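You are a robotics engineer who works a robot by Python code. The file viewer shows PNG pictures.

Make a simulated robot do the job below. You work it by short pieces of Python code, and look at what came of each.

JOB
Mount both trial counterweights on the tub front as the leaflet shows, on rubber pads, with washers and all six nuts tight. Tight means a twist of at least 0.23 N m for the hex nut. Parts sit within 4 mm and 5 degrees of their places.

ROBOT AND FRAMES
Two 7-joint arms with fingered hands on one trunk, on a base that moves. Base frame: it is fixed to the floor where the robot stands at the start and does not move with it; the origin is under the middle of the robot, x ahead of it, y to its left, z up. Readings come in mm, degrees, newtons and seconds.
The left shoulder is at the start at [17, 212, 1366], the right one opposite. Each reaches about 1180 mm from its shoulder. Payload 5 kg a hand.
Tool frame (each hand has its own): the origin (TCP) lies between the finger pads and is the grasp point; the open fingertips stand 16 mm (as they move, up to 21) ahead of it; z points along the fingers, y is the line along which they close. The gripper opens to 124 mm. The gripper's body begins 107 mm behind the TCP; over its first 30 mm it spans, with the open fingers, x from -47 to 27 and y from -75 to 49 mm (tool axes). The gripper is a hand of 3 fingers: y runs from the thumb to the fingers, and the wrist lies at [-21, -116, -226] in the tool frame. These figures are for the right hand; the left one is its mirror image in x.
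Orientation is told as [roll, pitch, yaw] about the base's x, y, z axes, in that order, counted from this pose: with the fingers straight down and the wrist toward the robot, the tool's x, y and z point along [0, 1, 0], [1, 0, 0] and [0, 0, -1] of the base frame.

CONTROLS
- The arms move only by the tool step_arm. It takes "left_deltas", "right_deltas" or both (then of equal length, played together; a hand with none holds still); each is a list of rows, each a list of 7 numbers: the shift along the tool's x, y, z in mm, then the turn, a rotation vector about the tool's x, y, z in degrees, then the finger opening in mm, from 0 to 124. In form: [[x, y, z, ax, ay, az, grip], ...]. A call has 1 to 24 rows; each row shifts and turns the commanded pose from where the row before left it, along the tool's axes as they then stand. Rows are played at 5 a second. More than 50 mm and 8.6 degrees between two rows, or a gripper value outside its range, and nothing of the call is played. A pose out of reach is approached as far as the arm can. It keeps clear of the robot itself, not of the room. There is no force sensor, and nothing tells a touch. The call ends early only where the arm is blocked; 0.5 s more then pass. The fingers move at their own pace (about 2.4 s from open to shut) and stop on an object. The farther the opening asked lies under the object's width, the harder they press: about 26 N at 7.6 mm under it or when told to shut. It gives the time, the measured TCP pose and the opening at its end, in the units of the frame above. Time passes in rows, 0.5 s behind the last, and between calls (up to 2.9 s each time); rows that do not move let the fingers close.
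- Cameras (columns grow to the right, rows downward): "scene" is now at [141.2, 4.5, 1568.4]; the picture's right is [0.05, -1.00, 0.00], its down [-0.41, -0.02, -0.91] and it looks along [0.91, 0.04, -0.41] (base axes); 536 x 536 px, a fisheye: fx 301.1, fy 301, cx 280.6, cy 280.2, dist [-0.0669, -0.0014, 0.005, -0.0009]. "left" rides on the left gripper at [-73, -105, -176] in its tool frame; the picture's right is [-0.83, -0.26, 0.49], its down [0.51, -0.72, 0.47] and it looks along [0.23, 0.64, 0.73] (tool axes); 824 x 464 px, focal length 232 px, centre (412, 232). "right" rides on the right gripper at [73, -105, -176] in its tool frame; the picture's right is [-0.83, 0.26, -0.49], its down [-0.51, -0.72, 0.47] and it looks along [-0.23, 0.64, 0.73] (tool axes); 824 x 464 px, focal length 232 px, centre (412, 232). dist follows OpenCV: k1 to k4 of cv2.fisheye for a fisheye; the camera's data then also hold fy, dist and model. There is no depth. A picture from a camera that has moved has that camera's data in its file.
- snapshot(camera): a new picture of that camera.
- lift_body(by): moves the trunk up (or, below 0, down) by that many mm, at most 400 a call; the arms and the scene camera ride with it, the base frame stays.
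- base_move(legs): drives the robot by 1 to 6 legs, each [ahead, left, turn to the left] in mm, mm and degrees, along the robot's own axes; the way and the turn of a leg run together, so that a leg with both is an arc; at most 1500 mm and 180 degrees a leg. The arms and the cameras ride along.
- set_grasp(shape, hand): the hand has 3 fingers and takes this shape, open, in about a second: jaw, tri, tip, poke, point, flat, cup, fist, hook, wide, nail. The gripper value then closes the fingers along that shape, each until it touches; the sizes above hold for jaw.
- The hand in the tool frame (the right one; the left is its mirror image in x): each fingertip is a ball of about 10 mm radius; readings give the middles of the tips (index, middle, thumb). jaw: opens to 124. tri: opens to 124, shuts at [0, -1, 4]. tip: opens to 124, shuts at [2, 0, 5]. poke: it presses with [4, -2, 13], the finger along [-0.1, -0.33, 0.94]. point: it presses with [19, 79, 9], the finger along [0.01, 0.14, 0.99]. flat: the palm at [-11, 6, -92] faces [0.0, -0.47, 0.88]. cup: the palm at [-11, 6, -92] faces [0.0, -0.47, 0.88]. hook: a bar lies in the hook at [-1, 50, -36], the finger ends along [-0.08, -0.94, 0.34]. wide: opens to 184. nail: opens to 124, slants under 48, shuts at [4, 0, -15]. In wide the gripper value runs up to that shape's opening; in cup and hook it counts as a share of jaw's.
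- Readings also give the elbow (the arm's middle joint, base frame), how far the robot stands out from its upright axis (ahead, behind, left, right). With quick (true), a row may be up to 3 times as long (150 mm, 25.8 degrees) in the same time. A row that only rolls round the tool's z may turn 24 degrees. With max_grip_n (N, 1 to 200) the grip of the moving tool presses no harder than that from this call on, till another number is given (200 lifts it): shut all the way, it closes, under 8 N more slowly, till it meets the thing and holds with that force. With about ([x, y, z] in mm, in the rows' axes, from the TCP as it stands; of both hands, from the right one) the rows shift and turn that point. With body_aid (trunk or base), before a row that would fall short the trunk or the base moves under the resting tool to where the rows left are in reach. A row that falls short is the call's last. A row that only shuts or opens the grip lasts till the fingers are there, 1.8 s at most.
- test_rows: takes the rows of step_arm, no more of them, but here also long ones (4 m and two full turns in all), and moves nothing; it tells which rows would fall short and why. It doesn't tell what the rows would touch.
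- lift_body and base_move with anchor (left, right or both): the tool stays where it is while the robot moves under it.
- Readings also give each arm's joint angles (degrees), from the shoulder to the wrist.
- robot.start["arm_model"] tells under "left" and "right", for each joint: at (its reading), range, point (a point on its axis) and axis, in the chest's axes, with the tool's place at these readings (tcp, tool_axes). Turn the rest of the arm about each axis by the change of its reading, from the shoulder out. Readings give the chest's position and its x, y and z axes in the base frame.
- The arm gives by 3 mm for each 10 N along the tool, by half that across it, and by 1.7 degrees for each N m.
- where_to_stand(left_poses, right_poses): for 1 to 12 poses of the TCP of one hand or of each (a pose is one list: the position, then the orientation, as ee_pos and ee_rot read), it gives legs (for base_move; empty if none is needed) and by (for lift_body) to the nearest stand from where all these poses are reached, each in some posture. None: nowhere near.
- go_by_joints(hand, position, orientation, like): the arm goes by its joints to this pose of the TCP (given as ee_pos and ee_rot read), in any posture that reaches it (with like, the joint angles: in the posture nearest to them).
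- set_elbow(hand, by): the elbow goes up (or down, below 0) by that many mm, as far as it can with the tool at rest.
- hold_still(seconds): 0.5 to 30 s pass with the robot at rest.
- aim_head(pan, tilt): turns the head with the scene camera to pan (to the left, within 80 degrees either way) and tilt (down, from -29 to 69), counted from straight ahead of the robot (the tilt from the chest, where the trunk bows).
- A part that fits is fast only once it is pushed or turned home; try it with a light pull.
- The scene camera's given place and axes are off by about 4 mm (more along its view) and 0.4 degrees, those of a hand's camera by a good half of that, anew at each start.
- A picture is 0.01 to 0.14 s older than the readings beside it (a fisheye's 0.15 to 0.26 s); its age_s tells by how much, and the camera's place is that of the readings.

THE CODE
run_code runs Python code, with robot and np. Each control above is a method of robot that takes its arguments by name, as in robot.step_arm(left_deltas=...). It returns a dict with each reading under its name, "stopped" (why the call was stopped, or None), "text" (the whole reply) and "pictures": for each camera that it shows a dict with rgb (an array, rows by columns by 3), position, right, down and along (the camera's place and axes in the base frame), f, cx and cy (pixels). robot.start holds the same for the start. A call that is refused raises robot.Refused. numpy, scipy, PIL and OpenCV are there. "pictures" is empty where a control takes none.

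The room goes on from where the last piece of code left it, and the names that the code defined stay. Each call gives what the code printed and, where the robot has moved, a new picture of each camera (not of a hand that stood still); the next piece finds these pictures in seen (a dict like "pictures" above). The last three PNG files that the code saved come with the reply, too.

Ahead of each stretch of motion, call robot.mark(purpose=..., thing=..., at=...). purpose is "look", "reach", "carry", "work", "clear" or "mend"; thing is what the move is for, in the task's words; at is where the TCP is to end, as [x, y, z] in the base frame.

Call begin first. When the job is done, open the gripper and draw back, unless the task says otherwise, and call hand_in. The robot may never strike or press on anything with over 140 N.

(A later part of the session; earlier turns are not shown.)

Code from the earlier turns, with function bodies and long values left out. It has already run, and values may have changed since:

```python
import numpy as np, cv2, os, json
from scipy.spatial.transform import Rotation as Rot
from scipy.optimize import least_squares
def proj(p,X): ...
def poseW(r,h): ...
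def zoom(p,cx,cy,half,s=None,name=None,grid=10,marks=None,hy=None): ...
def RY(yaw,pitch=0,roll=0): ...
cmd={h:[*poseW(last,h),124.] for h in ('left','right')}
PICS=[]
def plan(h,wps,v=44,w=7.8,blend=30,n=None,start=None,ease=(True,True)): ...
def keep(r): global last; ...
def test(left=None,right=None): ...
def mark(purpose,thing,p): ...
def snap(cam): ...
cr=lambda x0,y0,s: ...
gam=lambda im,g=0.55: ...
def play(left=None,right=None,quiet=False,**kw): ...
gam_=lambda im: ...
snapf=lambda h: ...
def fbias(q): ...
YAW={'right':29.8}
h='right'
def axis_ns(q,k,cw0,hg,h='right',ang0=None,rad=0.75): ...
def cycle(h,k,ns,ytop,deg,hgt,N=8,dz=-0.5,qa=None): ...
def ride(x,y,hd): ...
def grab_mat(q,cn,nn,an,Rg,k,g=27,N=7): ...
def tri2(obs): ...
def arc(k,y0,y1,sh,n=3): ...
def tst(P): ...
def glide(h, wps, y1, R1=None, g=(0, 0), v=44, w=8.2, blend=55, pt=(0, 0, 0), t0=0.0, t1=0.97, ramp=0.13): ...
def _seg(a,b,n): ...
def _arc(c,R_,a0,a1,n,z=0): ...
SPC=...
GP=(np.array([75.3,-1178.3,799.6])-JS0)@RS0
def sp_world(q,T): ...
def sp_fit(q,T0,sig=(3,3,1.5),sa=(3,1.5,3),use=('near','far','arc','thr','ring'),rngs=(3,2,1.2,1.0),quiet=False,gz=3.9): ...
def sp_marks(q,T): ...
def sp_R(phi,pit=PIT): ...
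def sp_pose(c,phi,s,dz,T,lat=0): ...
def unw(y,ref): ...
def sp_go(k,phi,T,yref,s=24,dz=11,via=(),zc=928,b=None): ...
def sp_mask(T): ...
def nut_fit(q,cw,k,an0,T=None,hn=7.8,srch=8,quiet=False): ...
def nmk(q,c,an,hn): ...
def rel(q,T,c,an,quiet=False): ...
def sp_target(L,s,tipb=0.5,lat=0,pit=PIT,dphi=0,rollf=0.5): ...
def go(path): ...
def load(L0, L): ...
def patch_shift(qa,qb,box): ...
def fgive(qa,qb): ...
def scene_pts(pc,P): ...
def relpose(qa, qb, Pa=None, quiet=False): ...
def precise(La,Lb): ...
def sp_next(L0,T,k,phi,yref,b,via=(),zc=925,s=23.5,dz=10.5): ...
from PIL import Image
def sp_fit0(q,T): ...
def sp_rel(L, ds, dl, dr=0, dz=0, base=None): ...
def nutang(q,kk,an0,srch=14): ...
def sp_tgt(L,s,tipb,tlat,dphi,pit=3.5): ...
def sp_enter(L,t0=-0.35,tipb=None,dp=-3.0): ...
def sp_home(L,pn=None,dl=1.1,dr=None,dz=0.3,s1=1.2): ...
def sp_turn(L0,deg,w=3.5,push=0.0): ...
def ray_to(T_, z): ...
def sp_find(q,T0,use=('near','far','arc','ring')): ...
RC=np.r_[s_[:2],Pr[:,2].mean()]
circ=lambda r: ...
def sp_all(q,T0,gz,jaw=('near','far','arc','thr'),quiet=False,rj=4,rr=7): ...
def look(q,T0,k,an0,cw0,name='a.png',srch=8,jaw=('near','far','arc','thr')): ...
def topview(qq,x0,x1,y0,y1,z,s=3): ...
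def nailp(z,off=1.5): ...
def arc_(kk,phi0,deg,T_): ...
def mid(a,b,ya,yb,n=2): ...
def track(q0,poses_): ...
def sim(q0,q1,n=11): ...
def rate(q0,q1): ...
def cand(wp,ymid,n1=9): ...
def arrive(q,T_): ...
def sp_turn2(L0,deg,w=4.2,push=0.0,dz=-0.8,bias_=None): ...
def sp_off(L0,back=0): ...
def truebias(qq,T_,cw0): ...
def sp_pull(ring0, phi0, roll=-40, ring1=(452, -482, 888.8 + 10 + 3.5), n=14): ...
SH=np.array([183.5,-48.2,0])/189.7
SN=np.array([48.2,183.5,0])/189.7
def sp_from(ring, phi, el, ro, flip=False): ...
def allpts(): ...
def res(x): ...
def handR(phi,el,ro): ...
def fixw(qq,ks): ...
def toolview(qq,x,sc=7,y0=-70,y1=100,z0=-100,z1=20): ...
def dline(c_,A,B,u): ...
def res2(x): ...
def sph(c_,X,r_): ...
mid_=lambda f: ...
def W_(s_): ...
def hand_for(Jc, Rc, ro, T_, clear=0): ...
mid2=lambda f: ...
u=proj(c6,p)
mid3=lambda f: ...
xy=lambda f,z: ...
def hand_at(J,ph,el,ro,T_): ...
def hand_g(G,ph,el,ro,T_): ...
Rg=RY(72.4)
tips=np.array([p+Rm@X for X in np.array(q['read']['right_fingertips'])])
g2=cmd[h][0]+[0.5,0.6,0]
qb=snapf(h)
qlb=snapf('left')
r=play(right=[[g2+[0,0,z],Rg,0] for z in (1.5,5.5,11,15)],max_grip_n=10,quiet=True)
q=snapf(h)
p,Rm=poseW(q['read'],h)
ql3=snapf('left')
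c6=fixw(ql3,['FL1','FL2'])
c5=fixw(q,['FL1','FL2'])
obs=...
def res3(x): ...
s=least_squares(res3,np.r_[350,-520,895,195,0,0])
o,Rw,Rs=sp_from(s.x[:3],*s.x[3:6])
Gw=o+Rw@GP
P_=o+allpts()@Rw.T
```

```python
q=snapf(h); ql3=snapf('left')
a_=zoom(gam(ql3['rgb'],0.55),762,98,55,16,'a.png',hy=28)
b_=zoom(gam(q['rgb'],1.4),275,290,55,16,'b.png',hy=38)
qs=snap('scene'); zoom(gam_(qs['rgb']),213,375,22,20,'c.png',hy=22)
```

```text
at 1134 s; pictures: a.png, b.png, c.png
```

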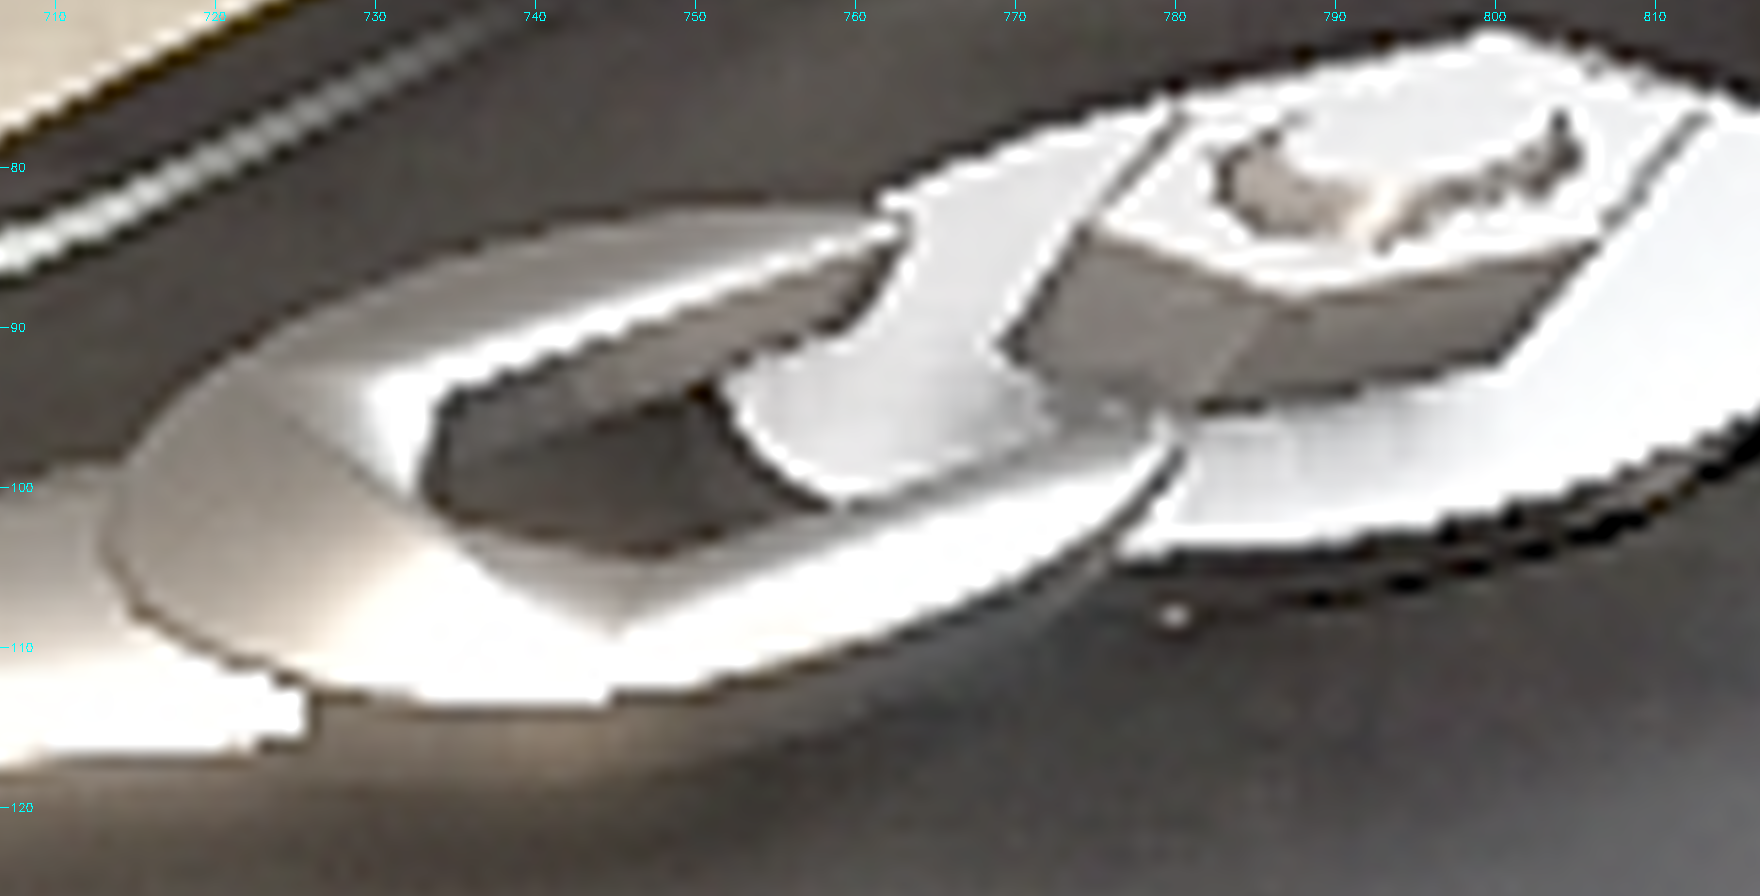

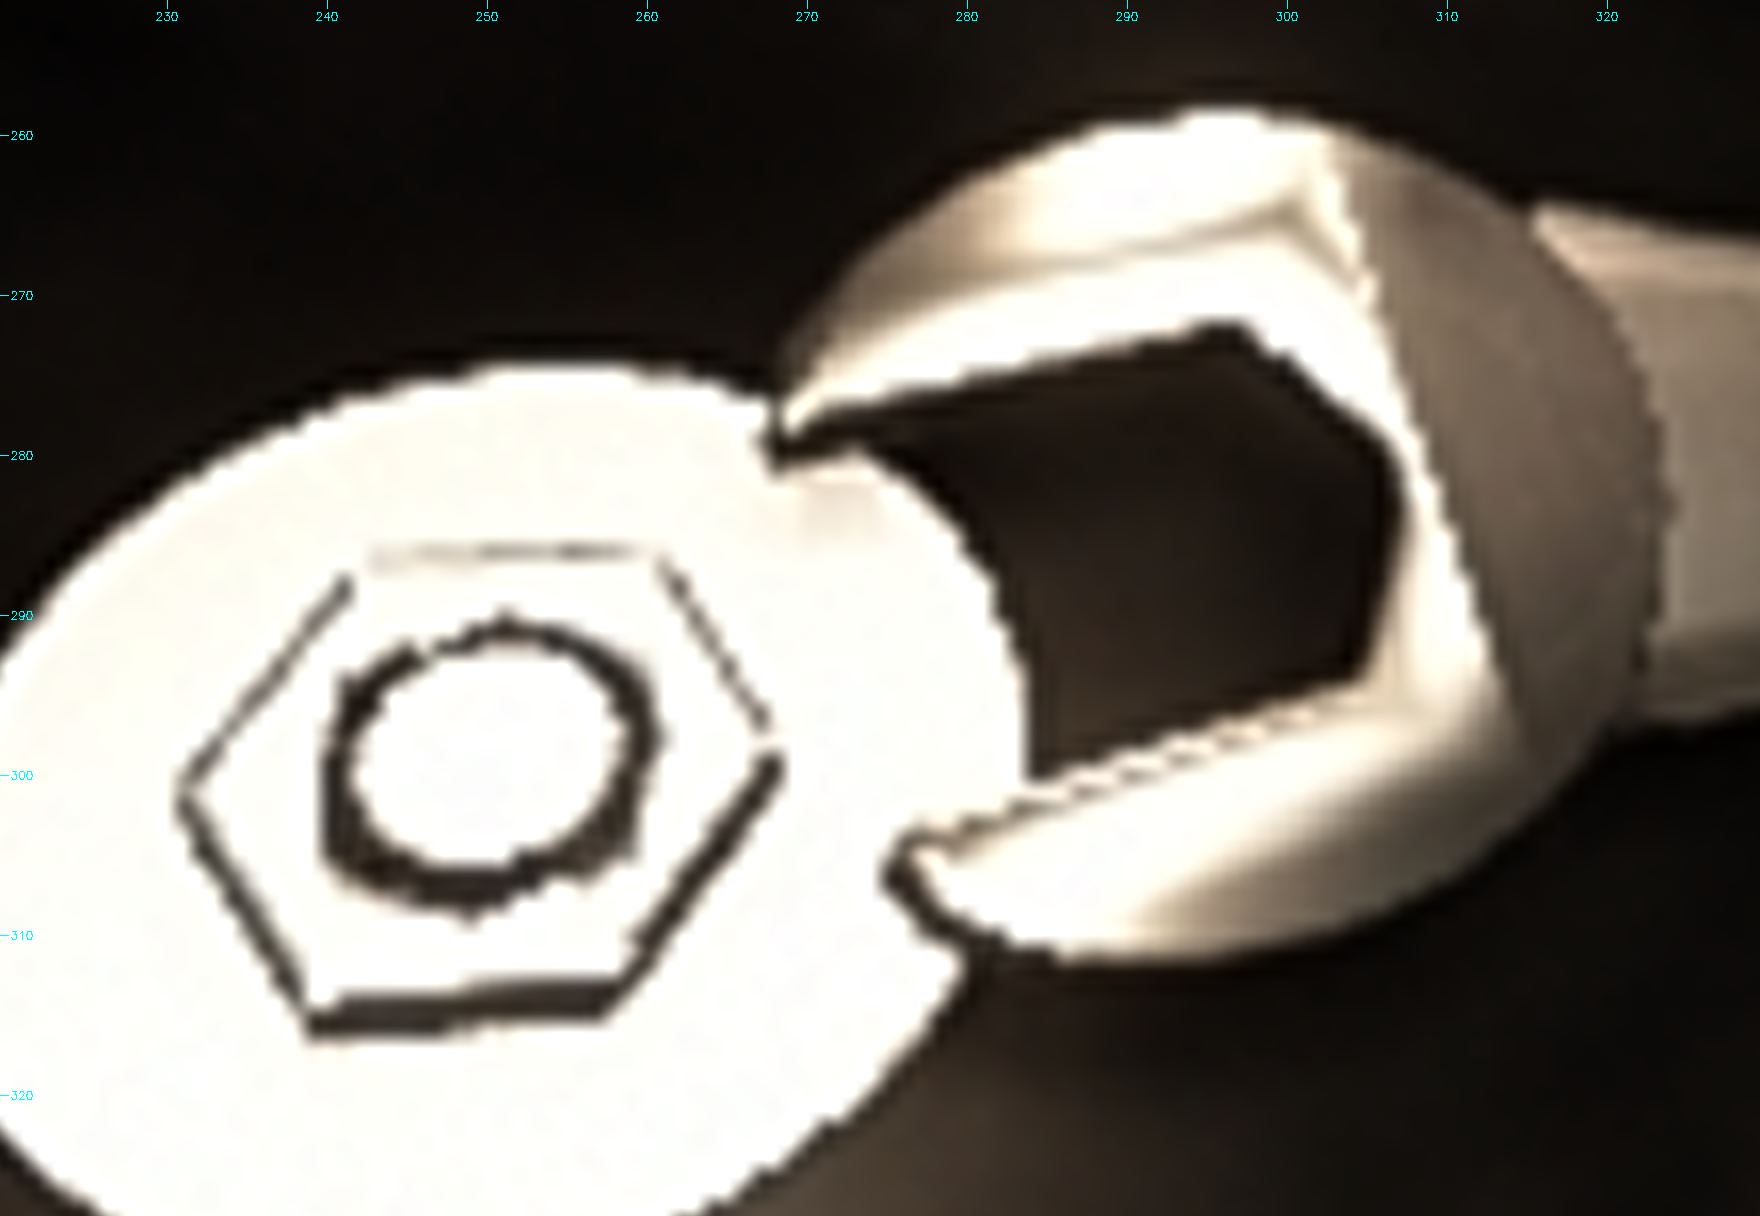

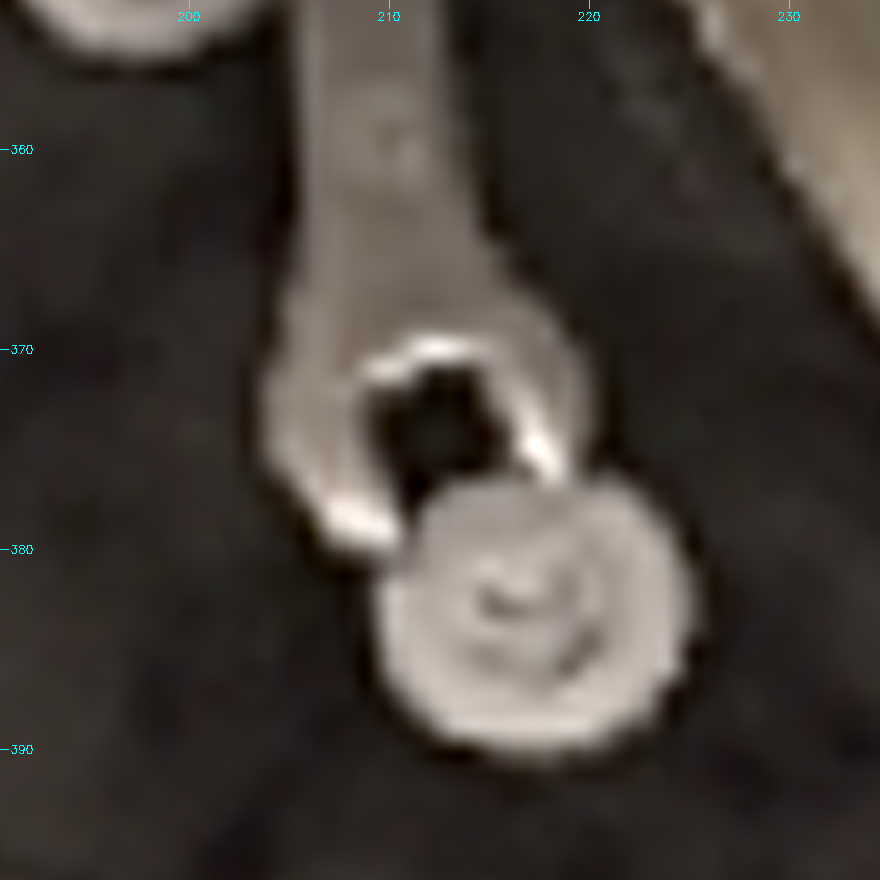

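```python
RW=o+Rw@[-183.5,48.2,-3.5]; print('ring',RW); SPW=(o.copy(),Rw.copy())
Rg=RY(105.3); RT=np.array([-2.5,1.5,4.5]); g0=RW-Rg@RT-np.array([1.5,-1,0]); g0[2]=912
mark('mend','spanner',np.r_[g0[:2],894])
P=plan(h,[(cmd[h][0]+[8,3,20],RY(77),0),(np.array([305,-527,926.]),RY(90),0)],n=5,blend=15)
t=test(right=P+[[g0,Rg,0]]); assert 'every row' in t['text']
r=play(right=P,quiet=True); YAW[h]=90
r=robot.set_grasp(shape='jaw',hand='right'); keep(r); cmd[h][2]=r['right_grip_width']; qr=snapf(h)
P=plan(h,[(g0+[-6,-1,9],RY(104),36),(g0,Rg,36)],n=8,blend=15); P=[[x[0],x[1],36] for x in P]
q=go(P); p,Rm=poseW(q['read'],h); c5=fixw(q,['FL2']); ql3=snapf('left'); c6=fixw(ql3,['FL1','FL2'])
tips=np.array([p+Rm@X for X in np.array(q['read']['right_fingertips'])]); print(p,tips.round(1))
P_=SPW[0]+allpts()@SPW[1].T
zoom(gam(q['rgb'],0.9),400,280,60,14,'a.png',hy=45,marks=proj(c5,P_))
zoom(gam(ql3['rgb'],0.9),530,135,60,14,'b.png',hy=38,marks=proj(c6,np.vstack([P_,tips])))
cr=fixw(qr,['FL2']); u=proj(cr,RW); zoom(gam(qr['rgb'],0.9),u[0]-20,u[1],50,16,'c.png',hy=25,marks=proj(cr,P_))
```

```text
ring [ 350.7 -511.3  890.8]
6 rows: every row is in reach
right fingertips at the last pose, as now bent (base frame): [[1142.0, -268.0, 929.0], [1161.0, -257.0, 979.0], [1157.0, -273.0, 930.0]]
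Traceback (most recent call last):
  File "code435", line 8, in <module>
    r=robot.set_grasp(shape='jaw',hand='right'); keep(r); cmd[h][2]=r['right_grip_width']; qr=snapf(h)
                                                                                              ~~~~~^^^
  File "code126", line 14, in <lambda>
    snapf=lambda h:fuse(snap(h))
                   ~~~~^^^^^^^^^
  File "code126", line 10, in fuse
    h=q['cam']; p1,R1=poseW(q['read'],h); M=np.stack([q['right'],q['down'],q['along']],1); R2=Rot.from_matrix(M).as_matrix()@MOUNT[h][1].T
                                            ~~~~~~~~^^^^^^^^^^^^^^^^^^^^^^^^^^^^^^^^^^^^^
numpy.exceptions.AxisError: axis 1 is out of bounds for array of dimension 1
at 1137 s; pictures: scene, right
```

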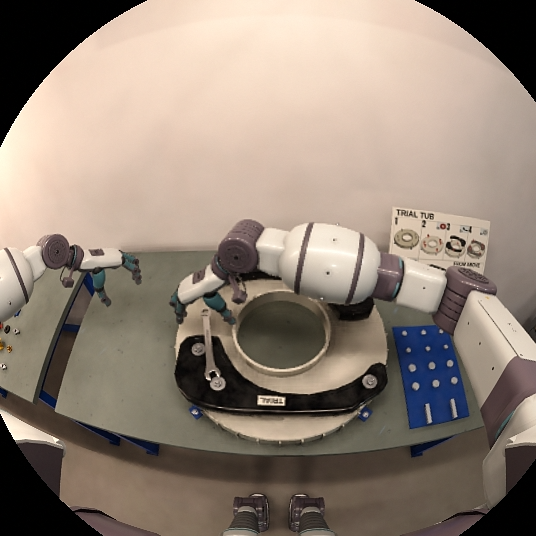

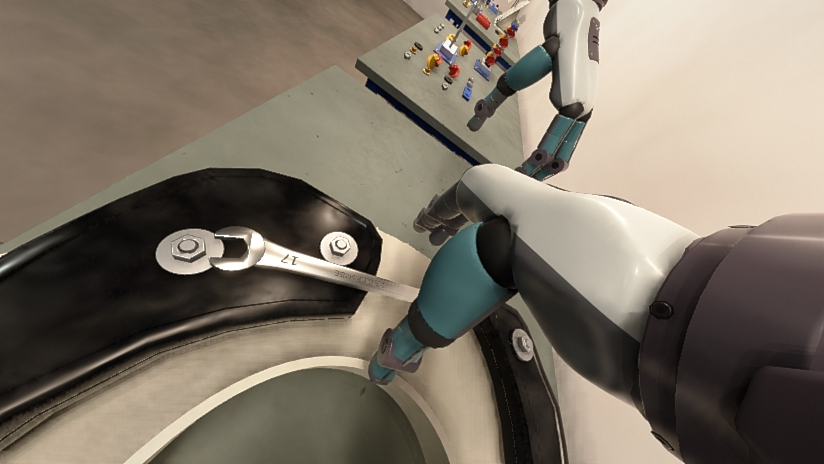

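```python
RINGW=RW.copy(); RW=Rot.from_euler('z',np.radians(41.0)).as_matrix()
qr=snapf(h); print(poseW(qr['read'],h)[0],cmd[h][0],fbias(qr))
mark('mend','spanner',np.r_[g0[:2],894])
P=plan(h,[(g0+[-6,-1,9],RY(104),36),(g0,Rg,36)],n=8,blend=15); P=[[x[0],x[1],36] for x in P]
q=go(P); p,Rm=poseW(q['read'],h); c5=fixw(q,['FL2']); ql3=snapf('left'); c6=fixw(ql3,['FL1','FL2'])
tips=np.array([p+Rm@X for X in np.array(q['read']['right_fingertips'])]); print(p,tips.round(1))
P_=SPW[0]+allpts()@SPW[1].T
zoom(gam(q['rgb'],0.9),400,280,60,14,'a.png',hy=45,marks=proj(c5,P_))
zoom(gam(ql3['rgb'],0.9),530,135,60,14,'b.png',hy=38,marks=proj(c6,np.vstack([P_,tips])))
```

```text
[ 305.7 -527.6  926.1] [ 305. -527.  926.] [ 0.7 -0.6  0.1]
t 1138.7 yaw 105.3 g 36.9 [[8.6, 25.6, 4.4], [-15.8, 27.2, 3.9], [0.1, -28.7, 2.4]] bias [ 0.7 -1.1  1.3] dyaw -0.44
right FL2 [-0.8  0.3  0. ]
[ 0.5 -0.1 -0.2 -0.  -0.1 -0. ]
left FL1 [ 2.9  2.8 -0. ]
left FL2 [ 2.   2.6 -0. ]
[-1.  -0.4  1.  -0.1  0.1 -0.2]
[ 347.8 -513.4  913.3] [[ 333.  -490.9  909. ]
 [ 356.1 -483.1  909.6]
 [ 355.1 -541.2  910.8]]
at 1139 s; pictures: scene, right, a.png, b.png
```

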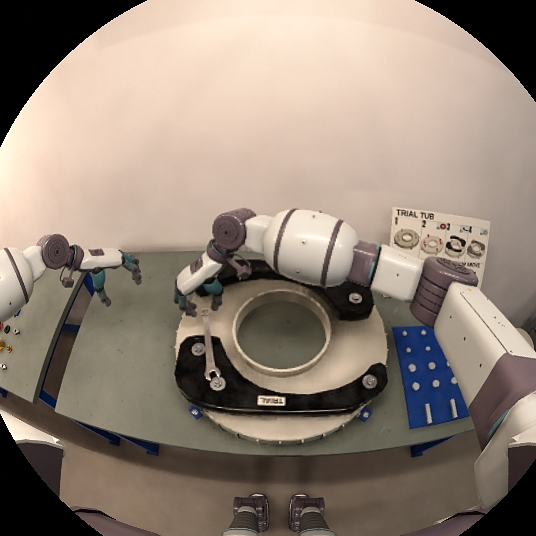

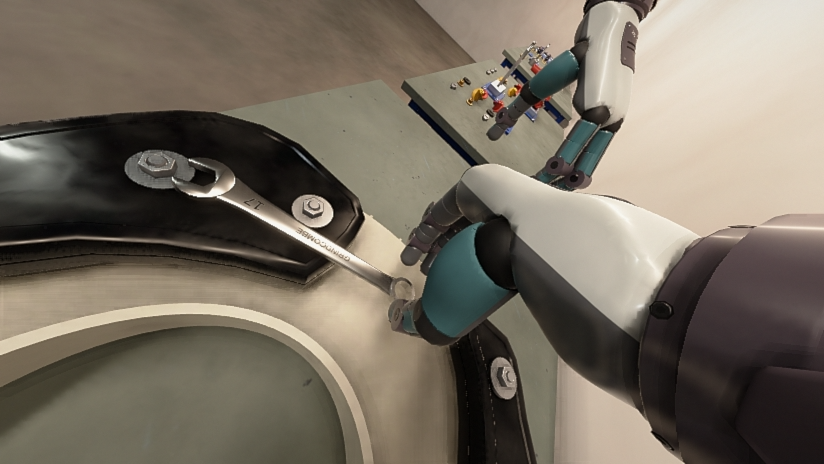

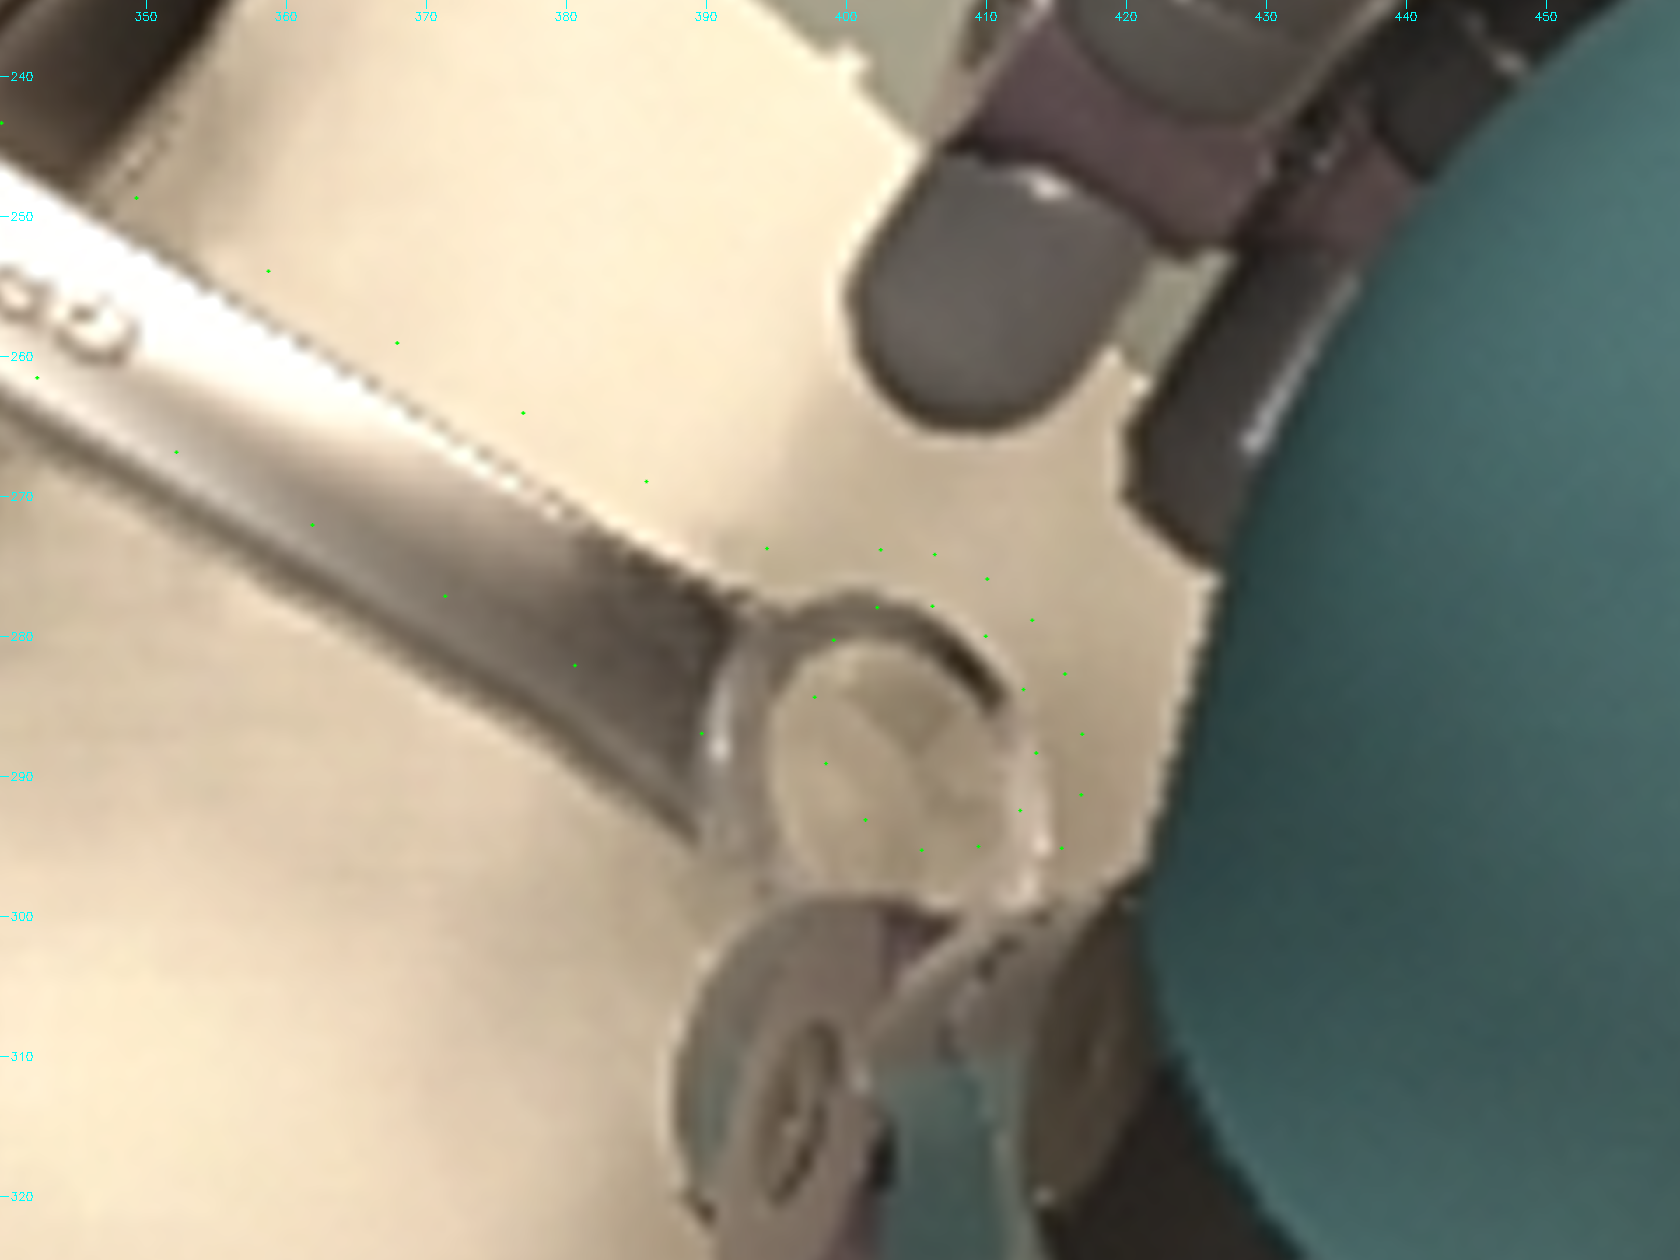

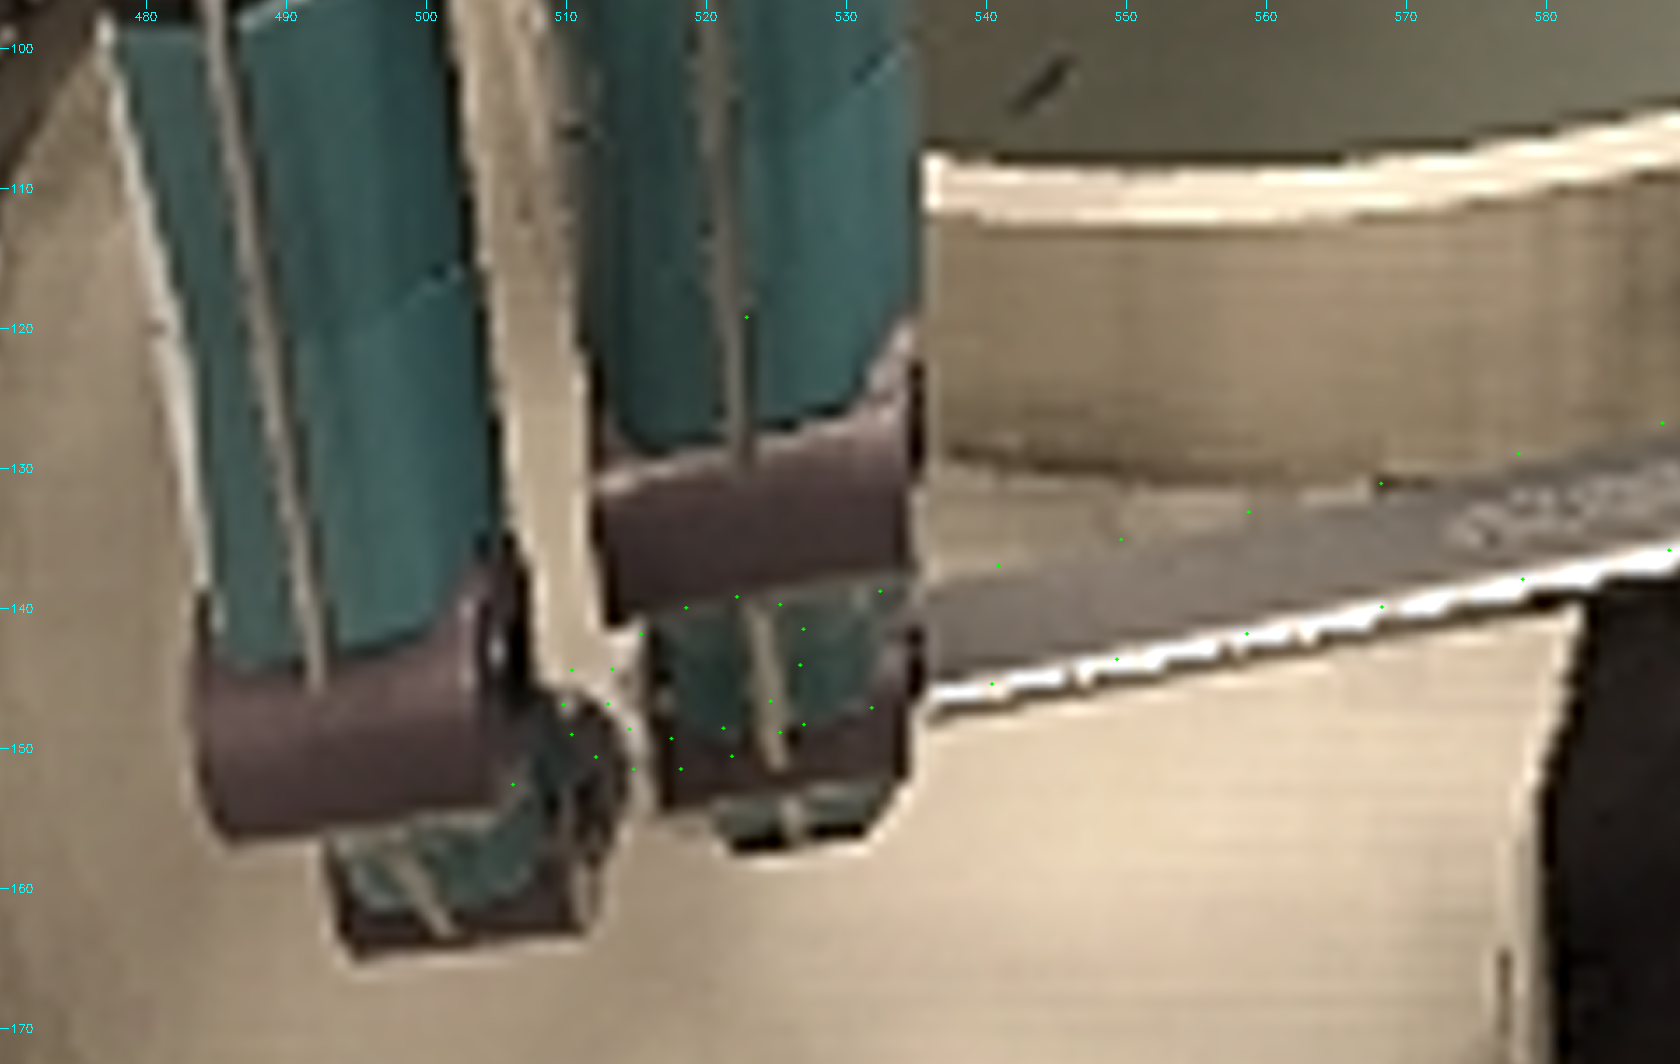

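```python
qlo=[x for x in PICS if x['cam']=='left' and abs(x['read']['t']-1134.1)<0.3][-1]
obs=[(c6,RC,(521.2,143.4)),(c5,RC,(403.0,290.0))]
for c_,P,u_ in obs: pass
s=least_squares(lambda X:np.concatenate([proj(c_,X)-u_ for c_,_,u_ in obs]),[350,-513,893]); Rtop=s.x; print(Rtop,s.fun)
th=np.linspace(0,2*np.pi,25)[:-1]; cir=lambda r_,dz=0:Rtop+np.c_[r_*np.cos(th),r_*np.sin(th),np.full(24,dz)]
zoom(gam(q['rgb'],1.0),400,288,24,30,'a.png',hy=20,marks=proj(c5,np.vstack([cir(12.6),cir(9.2)])))
zoom(gam(qlo['rgb'],1.2),524,146,24,30,'b.png',hy=16,marks=proj(c6,np.vstack([cir(12.6),cir(9.2),cir(12.6,-10)])))
print(np.linalg.norm(SPC['ring'][0][:2]-RC[:2]),np.linalg.norm(SPC['hole'][0][:2]-RC[:2]))
```

```text
[ 350.9 -514.9  893.5] [-0.2 -0.1 -0.2 -0.1]
12.900000000000077 8.900000000000006
at 1139 s; pictures: a.png, b.png
```

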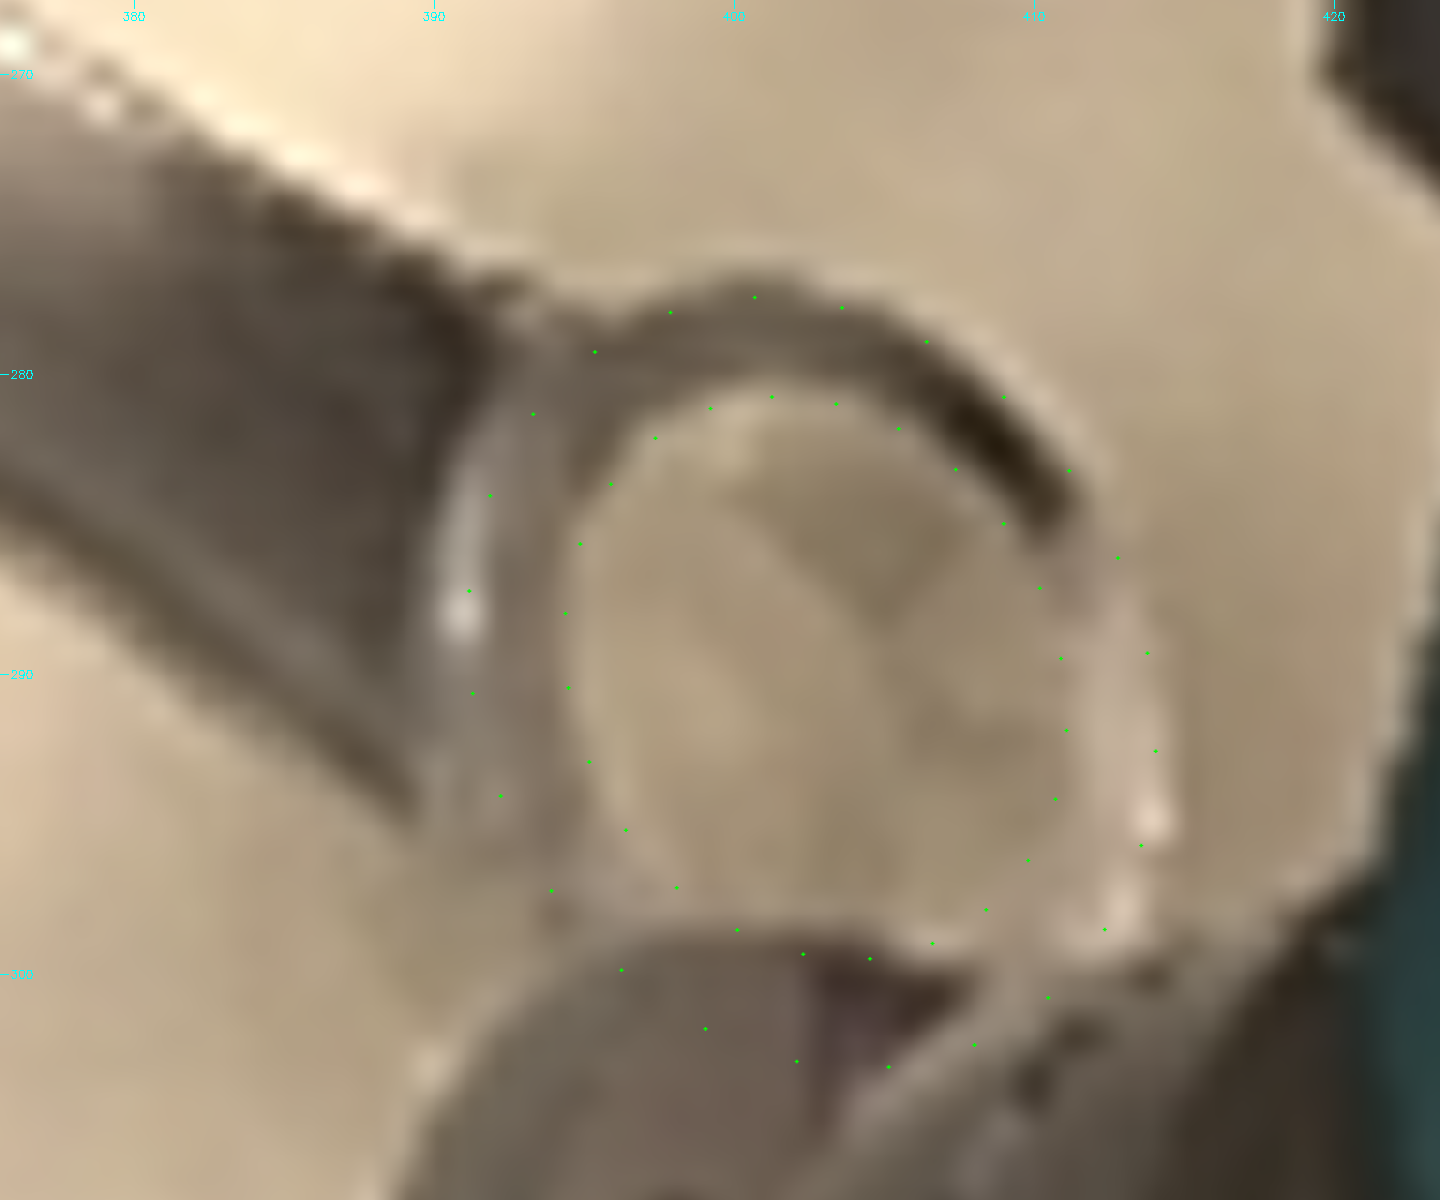

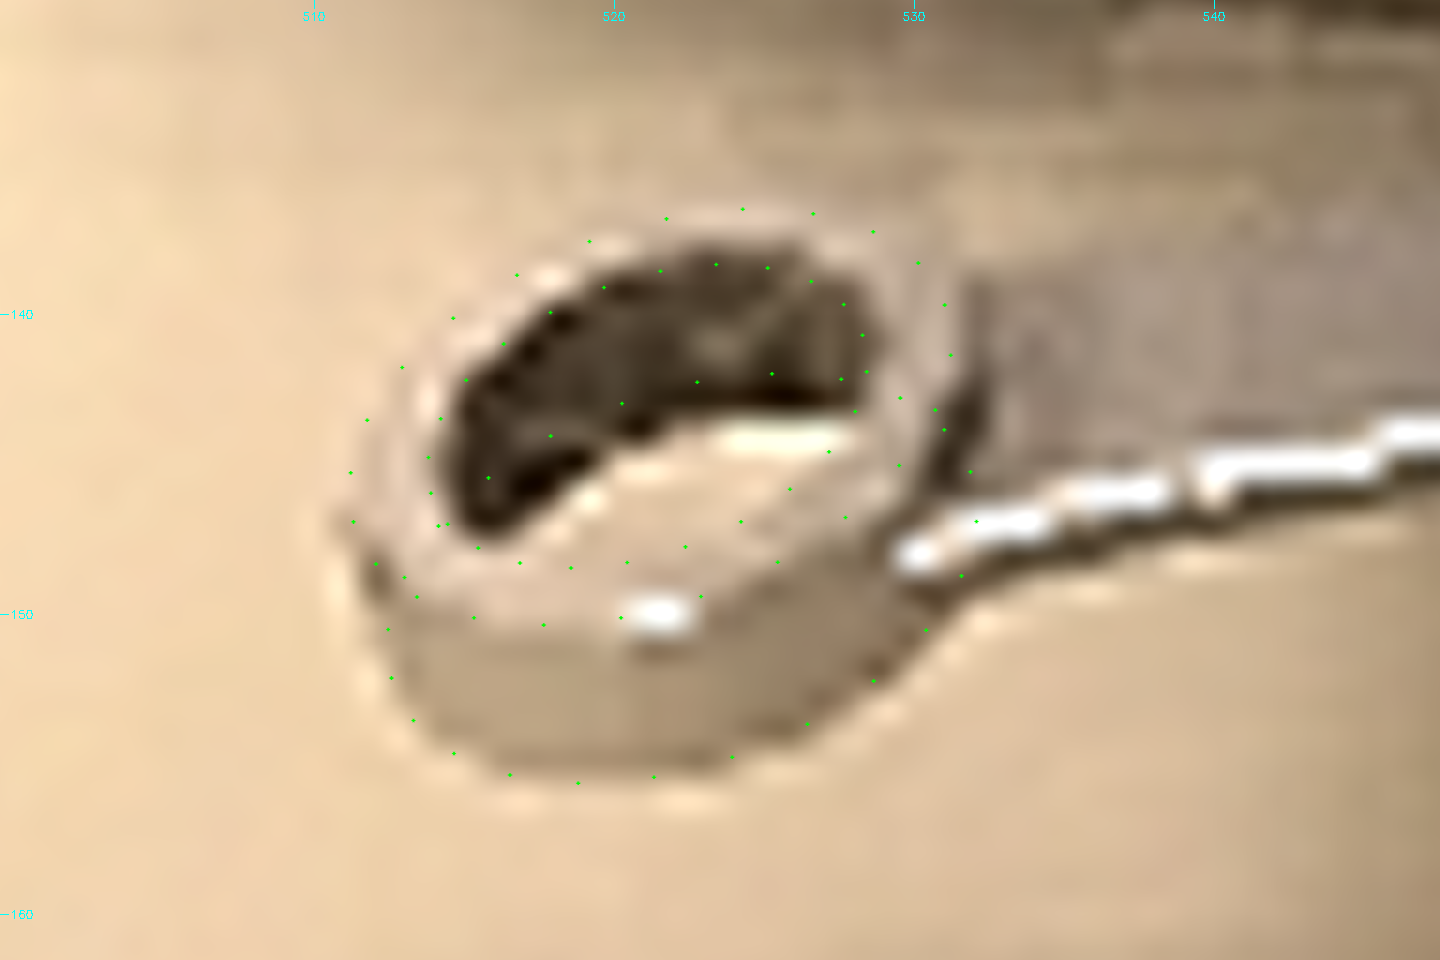

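```python
Rg=RY(104.6); g2=cmd[h][0]+Rg@[0.2,-2.5,0]; g2[2]=892.3
r=play(right=[[g2+[0,0,z],Rg,g] for z,g in ((14,36),(6,33),(1.5,30),(0,28))],quiet=True,max_grip_n=12); qb=snapf(h); p,Rm=poseW(r,h); YAW[h]=104.6
tips=np.array([p+Rm@X for X in np.array(r['right_fingertips'])]); print(p.round(1),r['right_grip_width'],tips.round(1).tolist())
if abs(tips[:,2].mean()-889.0)<1.3:
    r=play(right=[[g2,Rg,15.5]],quiet=True)
q=snapf(h); p,Rm=poseW(r,h); print(r['t'],r['right_grip_width'],r['right_fingertips'],p.round(1),fbias(q)); ql3=snapf('left')
Image.fromarray(np.vstack([zoom(gam(x['rgb'],0.9),400,272,60,14,hy=32) for x in (qb,q)])).save('a.png')
zoom(gam(ql3['rgb'],0.9),645,125,155,6,'b.png',hy=55)
Image.fromarray(topview(q,120,200,-610,-530,899,11)).save('c.png')
```

```text
[ 349.  -515.7  893.3] 28.6 [[335.6, -495.7, 888.1], [358.9, -488.4, 888.5], [354.3, -537.8, 890.6]]
1141.1 17.3 [[8.1, 14.3, 3.8], [-15.2, 16.1, 4.3], [0.8, -15.8, 2.0]] [ 349.1 -515.7  893.4] [ 1.1 -0.9  0.7]
at 1141 s; pictures: scene, right, a.png, b.png, c.png
```

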